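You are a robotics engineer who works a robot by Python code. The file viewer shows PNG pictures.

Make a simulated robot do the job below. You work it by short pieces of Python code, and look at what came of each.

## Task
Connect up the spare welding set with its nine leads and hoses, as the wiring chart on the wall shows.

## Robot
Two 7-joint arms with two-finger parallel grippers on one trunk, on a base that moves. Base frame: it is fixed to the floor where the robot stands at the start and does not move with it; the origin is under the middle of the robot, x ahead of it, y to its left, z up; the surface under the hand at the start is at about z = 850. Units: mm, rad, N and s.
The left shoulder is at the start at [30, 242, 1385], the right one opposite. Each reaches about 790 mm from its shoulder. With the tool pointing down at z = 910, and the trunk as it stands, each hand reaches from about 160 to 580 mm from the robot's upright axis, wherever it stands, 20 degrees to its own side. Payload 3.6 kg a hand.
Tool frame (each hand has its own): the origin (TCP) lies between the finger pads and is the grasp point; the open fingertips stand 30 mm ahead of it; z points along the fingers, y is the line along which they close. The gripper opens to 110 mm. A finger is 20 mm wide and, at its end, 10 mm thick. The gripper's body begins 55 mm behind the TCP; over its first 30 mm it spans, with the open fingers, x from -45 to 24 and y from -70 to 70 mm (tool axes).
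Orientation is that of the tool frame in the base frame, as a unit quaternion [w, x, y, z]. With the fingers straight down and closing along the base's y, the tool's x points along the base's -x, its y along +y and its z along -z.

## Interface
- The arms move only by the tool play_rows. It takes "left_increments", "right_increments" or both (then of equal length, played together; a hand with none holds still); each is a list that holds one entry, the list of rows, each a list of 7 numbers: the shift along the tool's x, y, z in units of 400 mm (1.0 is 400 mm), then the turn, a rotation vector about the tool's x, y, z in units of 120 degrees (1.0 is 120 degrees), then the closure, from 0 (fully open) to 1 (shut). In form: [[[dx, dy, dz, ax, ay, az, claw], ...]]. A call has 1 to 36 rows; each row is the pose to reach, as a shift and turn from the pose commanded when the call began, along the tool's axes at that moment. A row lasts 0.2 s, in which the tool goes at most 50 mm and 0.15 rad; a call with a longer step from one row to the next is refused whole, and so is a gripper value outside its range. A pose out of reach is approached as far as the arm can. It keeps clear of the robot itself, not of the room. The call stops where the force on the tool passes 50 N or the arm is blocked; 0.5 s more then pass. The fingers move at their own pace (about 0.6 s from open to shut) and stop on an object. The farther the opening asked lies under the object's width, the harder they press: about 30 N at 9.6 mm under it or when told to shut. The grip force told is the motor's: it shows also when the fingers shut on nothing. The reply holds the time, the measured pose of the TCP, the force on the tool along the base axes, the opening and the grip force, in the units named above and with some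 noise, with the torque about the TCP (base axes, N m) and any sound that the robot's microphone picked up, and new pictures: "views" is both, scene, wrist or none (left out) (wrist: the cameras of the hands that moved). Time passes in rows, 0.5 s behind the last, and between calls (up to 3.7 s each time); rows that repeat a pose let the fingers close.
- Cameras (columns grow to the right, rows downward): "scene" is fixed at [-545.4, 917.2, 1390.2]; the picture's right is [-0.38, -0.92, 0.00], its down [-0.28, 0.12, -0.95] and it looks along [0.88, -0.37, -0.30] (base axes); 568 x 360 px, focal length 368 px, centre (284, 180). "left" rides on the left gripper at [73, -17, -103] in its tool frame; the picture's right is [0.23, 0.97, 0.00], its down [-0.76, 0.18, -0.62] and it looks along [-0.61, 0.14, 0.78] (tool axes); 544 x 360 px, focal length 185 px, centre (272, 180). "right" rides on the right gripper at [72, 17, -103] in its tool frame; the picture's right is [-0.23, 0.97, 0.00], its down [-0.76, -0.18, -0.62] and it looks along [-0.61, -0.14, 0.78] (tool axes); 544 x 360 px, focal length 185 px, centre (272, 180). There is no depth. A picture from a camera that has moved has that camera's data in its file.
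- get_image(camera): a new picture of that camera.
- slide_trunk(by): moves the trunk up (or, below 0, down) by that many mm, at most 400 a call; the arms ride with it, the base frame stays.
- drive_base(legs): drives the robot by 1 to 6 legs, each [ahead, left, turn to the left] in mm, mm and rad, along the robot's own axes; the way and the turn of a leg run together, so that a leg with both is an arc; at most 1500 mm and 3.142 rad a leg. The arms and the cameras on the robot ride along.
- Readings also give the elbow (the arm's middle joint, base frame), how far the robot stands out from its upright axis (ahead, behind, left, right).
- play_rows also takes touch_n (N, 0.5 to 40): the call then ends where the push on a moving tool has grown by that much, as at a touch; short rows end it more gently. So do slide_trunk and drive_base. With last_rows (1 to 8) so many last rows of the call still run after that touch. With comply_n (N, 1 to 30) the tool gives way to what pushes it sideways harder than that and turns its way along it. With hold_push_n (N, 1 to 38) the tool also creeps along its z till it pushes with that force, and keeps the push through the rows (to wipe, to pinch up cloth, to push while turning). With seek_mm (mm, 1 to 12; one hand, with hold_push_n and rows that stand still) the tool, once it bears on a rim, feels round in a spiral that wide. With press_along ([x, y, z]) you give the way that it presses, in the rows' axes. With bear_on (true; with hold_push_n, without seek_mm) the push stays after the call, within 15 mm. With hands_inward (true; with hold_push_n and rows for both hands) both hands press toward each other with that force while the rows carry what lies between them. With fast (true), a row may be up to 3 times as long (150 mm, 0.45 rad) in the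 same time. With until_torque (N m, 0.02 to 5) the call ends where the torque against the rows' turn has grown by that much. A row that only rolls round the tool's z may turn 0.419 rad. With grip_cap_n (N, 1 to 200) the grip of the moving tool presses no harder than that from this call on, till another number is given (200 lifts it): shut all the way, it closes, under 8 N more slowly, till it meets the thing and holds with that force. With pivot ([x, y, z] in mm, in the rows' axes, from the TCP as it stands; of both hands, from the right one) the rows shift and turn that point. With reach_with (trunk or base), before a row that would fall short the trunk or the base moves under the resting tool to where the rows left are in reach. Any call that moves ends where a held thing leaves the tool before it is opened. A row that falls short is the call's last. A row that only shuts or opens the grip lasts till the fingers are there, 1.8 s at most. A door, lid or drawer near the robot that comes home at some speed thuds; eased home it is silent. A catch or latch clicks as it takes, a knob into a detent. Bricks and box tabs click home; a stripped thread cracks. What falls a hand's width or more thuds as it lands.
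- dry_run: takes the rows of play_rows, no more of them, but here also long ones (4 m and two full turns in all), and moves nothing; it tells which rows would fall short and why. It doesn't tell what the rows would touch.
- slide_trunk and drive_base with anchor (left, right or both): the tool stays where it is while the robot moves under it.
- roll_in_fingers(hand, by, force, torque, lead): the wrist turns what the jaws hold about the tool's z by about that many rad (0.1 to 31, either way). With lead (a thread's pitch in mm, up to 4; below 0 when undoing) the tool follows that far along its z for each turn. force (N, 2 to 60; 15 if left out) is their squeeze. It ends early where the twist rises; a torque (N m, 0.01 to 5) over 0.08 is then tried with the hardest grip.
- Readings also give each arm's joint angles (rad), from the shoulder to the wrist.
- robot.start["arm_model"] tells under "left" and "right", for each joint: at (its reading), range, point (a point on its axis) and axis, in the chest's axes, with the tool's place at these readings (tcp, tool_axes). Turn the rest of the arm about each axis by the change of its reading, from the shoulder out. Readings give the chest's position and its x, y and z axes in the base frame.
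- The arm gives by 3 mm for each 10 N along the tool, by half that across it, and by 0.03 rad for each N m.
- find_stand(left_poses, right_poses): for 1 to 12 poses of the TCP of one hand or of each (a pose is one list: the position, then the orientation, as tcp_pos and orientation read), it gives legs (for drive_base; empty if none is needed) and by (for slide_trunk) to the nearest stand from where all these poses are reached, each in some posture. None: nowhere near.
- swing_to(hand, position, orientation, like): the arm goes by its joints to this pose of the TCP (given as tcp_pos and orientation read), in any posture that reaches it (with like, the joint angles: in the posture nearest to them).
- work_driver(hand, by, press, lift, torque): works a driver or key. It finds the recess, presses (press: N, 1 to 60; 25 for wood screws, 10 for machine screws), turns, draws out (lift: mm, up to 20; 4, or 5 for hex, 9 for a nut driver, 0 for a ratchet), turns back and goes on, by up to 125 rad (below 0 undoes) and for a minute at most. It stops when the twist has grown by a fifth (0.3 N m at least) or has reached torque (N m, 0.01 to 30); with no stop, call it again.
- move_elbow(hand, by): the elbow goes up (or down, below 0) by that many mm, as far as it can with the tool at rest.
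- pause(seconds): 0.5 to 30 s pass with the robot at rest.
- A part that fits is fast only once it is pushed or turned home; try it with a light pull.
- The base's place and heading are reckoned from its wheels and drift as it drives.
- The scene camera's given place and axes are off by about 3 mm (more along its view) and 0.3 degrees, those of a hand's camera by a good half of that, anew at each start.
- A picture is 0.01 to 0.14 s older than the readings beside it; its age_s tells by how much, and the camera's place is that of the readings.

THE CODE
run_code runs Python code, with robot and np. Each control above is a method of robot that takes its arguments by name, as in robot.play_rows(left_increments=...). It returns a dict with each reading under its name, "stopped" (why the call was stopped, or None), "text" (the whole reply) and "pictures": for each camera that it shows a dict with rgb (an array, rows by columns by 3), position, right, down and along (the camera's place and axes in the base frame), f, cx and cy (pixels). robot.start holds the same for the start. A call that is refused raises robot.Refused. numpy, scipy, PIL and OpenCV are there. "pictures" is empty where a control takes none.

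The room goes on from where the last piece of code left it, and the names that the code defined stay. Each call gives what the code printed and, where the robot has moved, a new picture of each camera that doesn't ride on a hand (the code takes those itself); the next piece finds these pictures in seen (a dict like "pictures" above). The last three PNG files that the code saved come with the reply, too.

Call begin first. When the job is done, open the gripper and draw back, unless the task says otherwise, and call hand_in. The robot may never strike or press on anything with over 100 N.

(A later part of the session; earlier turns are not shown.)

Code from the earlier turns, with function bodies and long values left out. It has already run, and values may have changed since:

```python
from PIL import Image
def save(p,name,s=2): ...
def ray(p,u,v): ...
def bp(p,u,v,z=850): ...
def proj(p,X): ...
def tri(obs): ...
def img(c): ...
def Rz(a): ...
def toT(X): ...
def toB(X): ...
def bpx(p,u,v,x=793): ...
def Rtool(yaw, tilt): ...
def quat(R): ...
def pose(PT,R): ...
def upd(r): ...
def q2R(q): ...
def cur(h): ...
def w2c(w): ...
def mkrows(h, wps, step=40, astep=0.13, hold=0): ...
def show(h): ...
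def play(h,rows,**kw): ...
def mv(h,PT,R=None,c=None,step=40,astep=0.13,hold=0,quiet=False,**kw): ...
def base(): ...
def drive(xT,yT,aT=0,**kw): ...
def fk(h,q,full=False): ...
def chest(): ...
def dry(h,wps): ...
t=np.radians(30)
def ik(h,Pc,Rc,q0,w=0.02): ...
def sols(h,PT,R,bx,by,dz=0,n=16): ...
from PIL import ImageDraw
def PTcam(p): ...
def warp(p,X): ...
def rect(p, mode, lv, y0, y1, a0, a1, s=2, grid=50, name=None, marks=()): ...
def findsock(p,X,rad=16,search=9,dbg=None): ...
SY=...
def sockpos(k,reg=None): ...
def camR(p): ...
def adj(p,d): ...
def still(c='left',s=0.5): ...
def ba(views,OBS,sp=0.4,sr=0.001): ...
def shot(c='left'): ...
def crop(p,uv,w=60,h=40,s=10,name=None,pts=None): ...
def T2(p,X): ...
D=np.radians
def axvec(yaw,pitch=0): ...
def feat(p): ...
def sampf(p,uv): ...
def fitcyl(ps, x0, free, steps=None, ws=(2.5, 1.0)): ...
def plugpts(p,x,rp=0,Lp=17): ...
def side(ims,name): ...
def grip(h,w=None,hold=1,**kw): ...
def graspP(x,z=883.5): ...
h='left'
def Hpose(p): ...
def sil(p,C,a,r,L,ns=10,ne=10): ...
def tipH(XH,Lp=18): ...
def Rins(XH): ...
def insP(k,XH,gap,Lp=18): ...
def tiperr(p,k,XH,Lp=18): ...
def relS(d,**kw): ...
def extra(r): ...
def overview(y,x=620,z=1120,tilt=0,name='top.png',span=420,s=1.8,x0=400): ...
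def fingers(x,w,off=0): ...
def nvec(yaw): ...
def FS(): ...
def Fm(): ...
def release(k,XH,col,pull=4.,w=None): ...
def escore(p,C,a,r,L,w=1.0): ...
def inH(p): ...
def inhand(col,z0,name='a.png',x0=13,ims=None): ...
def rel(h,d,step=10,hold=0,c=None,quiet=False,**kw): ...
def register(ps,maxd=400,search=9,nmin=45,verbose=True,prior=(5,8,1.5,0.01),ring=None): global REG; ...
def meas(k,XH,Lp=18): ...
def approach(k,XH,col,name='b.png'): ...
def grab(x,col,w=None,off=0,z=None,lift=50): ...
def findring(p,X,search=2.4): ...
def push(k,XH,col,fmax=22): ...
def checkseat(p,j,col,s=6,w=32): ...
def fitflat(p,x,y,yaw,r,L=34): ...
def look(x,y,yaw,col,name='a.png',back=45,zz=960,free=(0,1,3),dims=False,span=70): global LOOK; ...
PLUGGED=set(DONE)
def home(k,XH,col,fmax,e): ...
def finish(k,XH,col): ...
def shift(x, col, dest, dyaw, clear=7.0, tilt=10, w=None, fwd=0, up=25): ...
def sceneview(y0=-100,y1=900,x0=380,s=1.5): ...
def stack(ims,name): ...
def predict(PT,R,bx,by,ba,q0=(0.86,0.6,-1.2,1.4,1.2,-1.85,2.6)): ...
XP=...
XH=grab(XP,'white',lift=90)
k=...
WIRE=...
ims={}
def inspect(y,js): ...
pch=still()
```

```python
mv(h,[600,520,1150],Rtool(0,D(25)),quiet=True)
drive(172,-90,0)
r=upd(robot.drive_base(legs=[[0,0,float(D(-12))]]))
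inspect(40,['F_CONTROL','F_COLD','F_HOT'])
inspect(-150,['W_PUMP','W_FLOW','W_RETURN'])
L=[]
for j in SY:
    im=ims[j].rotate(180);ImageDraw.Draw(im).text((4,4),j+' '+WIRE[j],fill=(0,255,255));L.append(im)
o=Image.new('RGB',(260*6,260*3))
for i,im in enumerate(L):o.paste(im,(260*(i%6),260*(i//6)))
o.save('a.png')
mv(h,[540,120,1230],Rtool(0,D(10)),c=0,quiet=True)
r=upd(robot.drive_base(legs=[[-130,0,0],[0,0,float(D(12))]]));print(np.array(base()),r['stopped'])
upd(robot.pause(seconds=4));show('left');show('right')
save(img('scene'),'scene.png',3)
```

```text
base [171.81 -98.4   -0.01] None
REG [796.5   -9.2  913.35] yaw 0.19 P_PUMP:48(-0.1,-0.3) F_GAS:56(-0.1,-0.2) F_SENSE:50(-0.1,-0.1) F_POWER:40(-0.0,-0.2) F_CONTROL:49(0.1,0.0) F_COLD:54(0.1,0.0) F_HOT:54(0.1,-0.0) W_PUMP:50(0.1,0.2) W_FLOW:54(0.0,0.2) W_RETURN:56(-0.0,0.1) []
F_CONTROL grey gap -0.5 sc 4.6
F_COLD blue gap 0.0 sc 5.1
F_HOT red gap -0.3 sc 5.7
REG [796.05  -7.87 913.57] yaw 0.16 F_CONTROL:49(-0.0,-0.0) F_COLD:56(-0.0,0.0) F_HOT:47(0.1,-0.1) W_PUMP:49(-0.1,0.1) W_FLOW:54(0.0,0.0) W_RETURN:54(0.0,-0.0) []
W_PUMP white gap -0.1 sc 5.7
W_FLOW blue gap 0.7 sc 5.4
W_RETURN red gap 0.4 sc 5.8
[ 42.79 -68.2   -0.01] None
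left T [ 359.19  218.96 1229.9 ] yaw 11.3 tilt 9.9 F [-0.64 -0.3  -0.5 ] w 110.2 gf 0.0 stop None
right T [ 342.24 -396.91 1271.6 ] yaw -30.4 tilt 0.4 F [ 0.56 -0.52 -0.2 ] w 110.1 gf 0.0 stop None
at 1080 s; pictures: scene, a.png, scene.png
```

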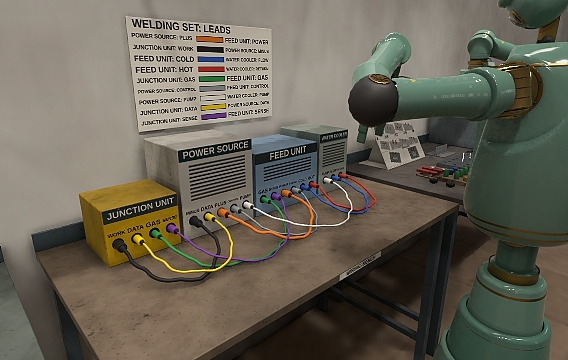

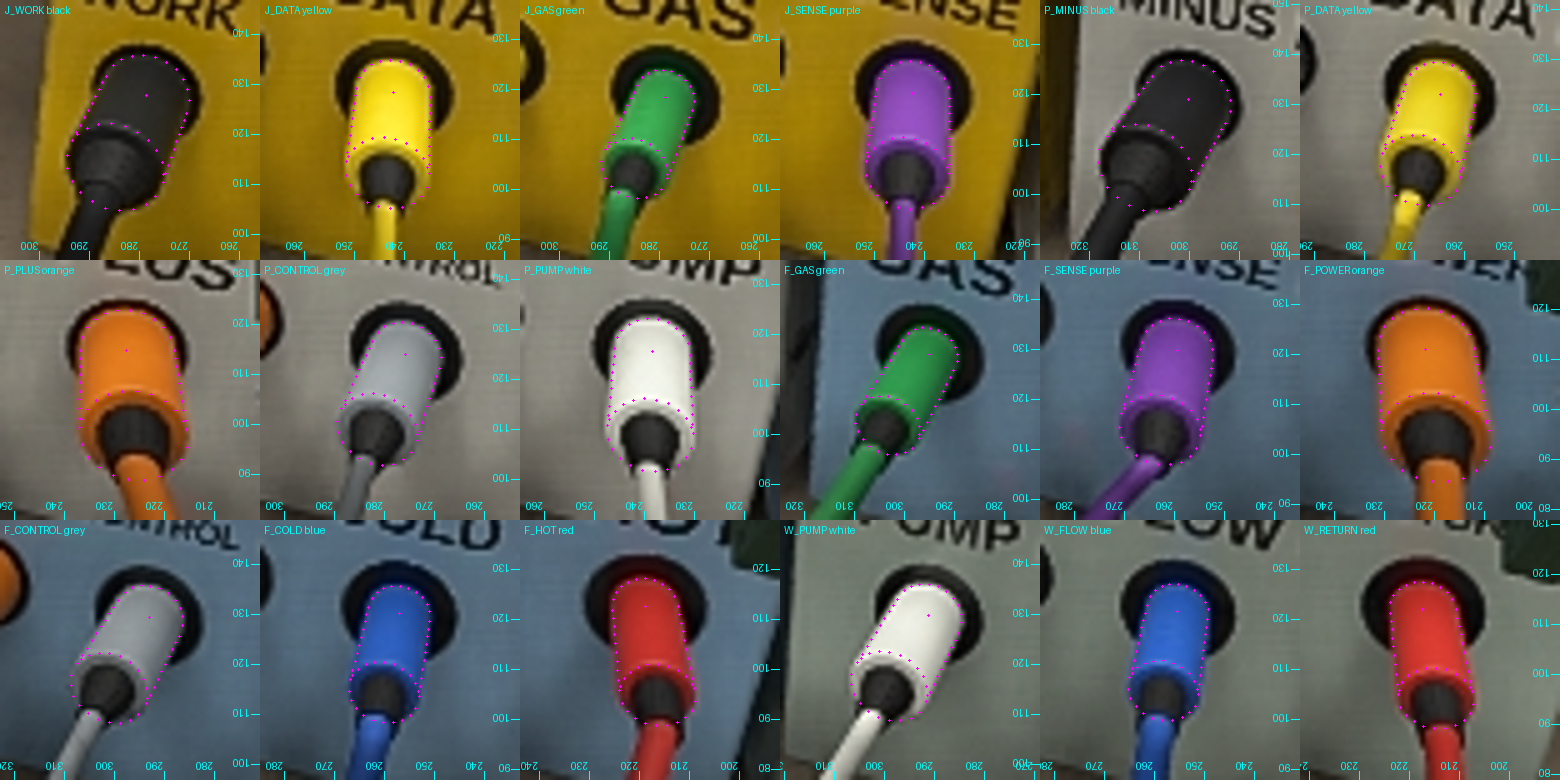

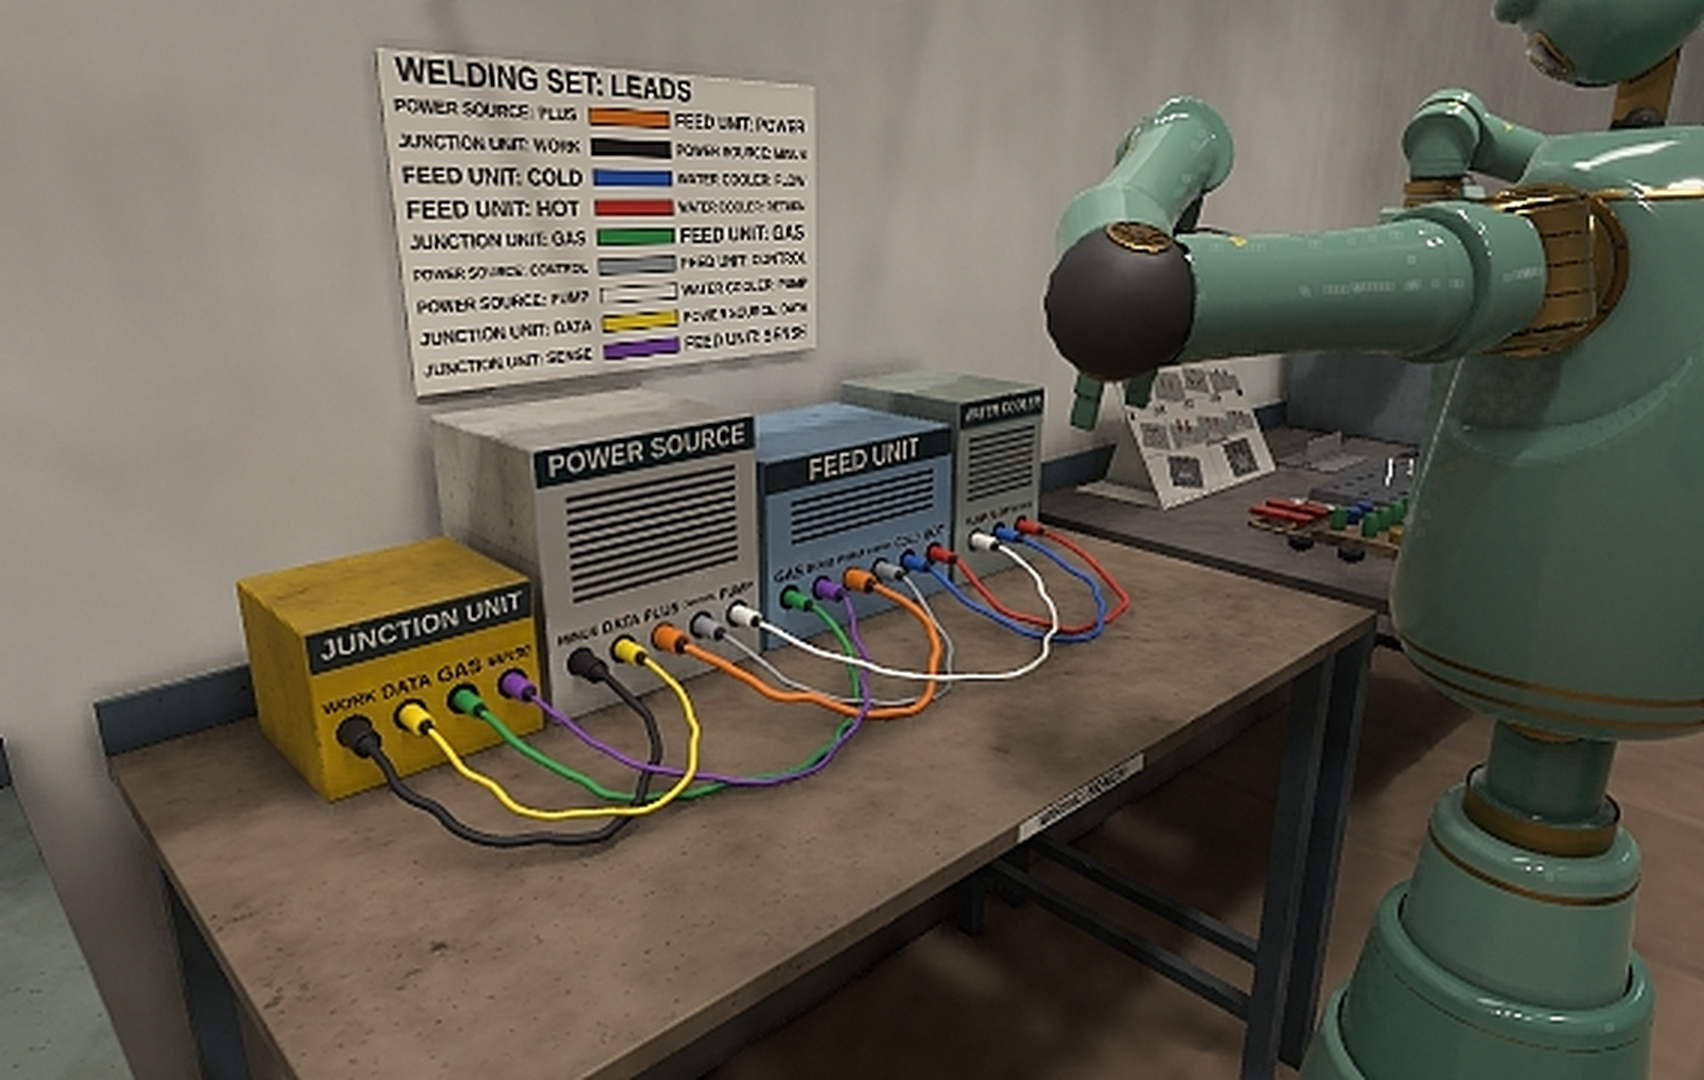

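Request:
hand_in()

```text
Handed in.
```

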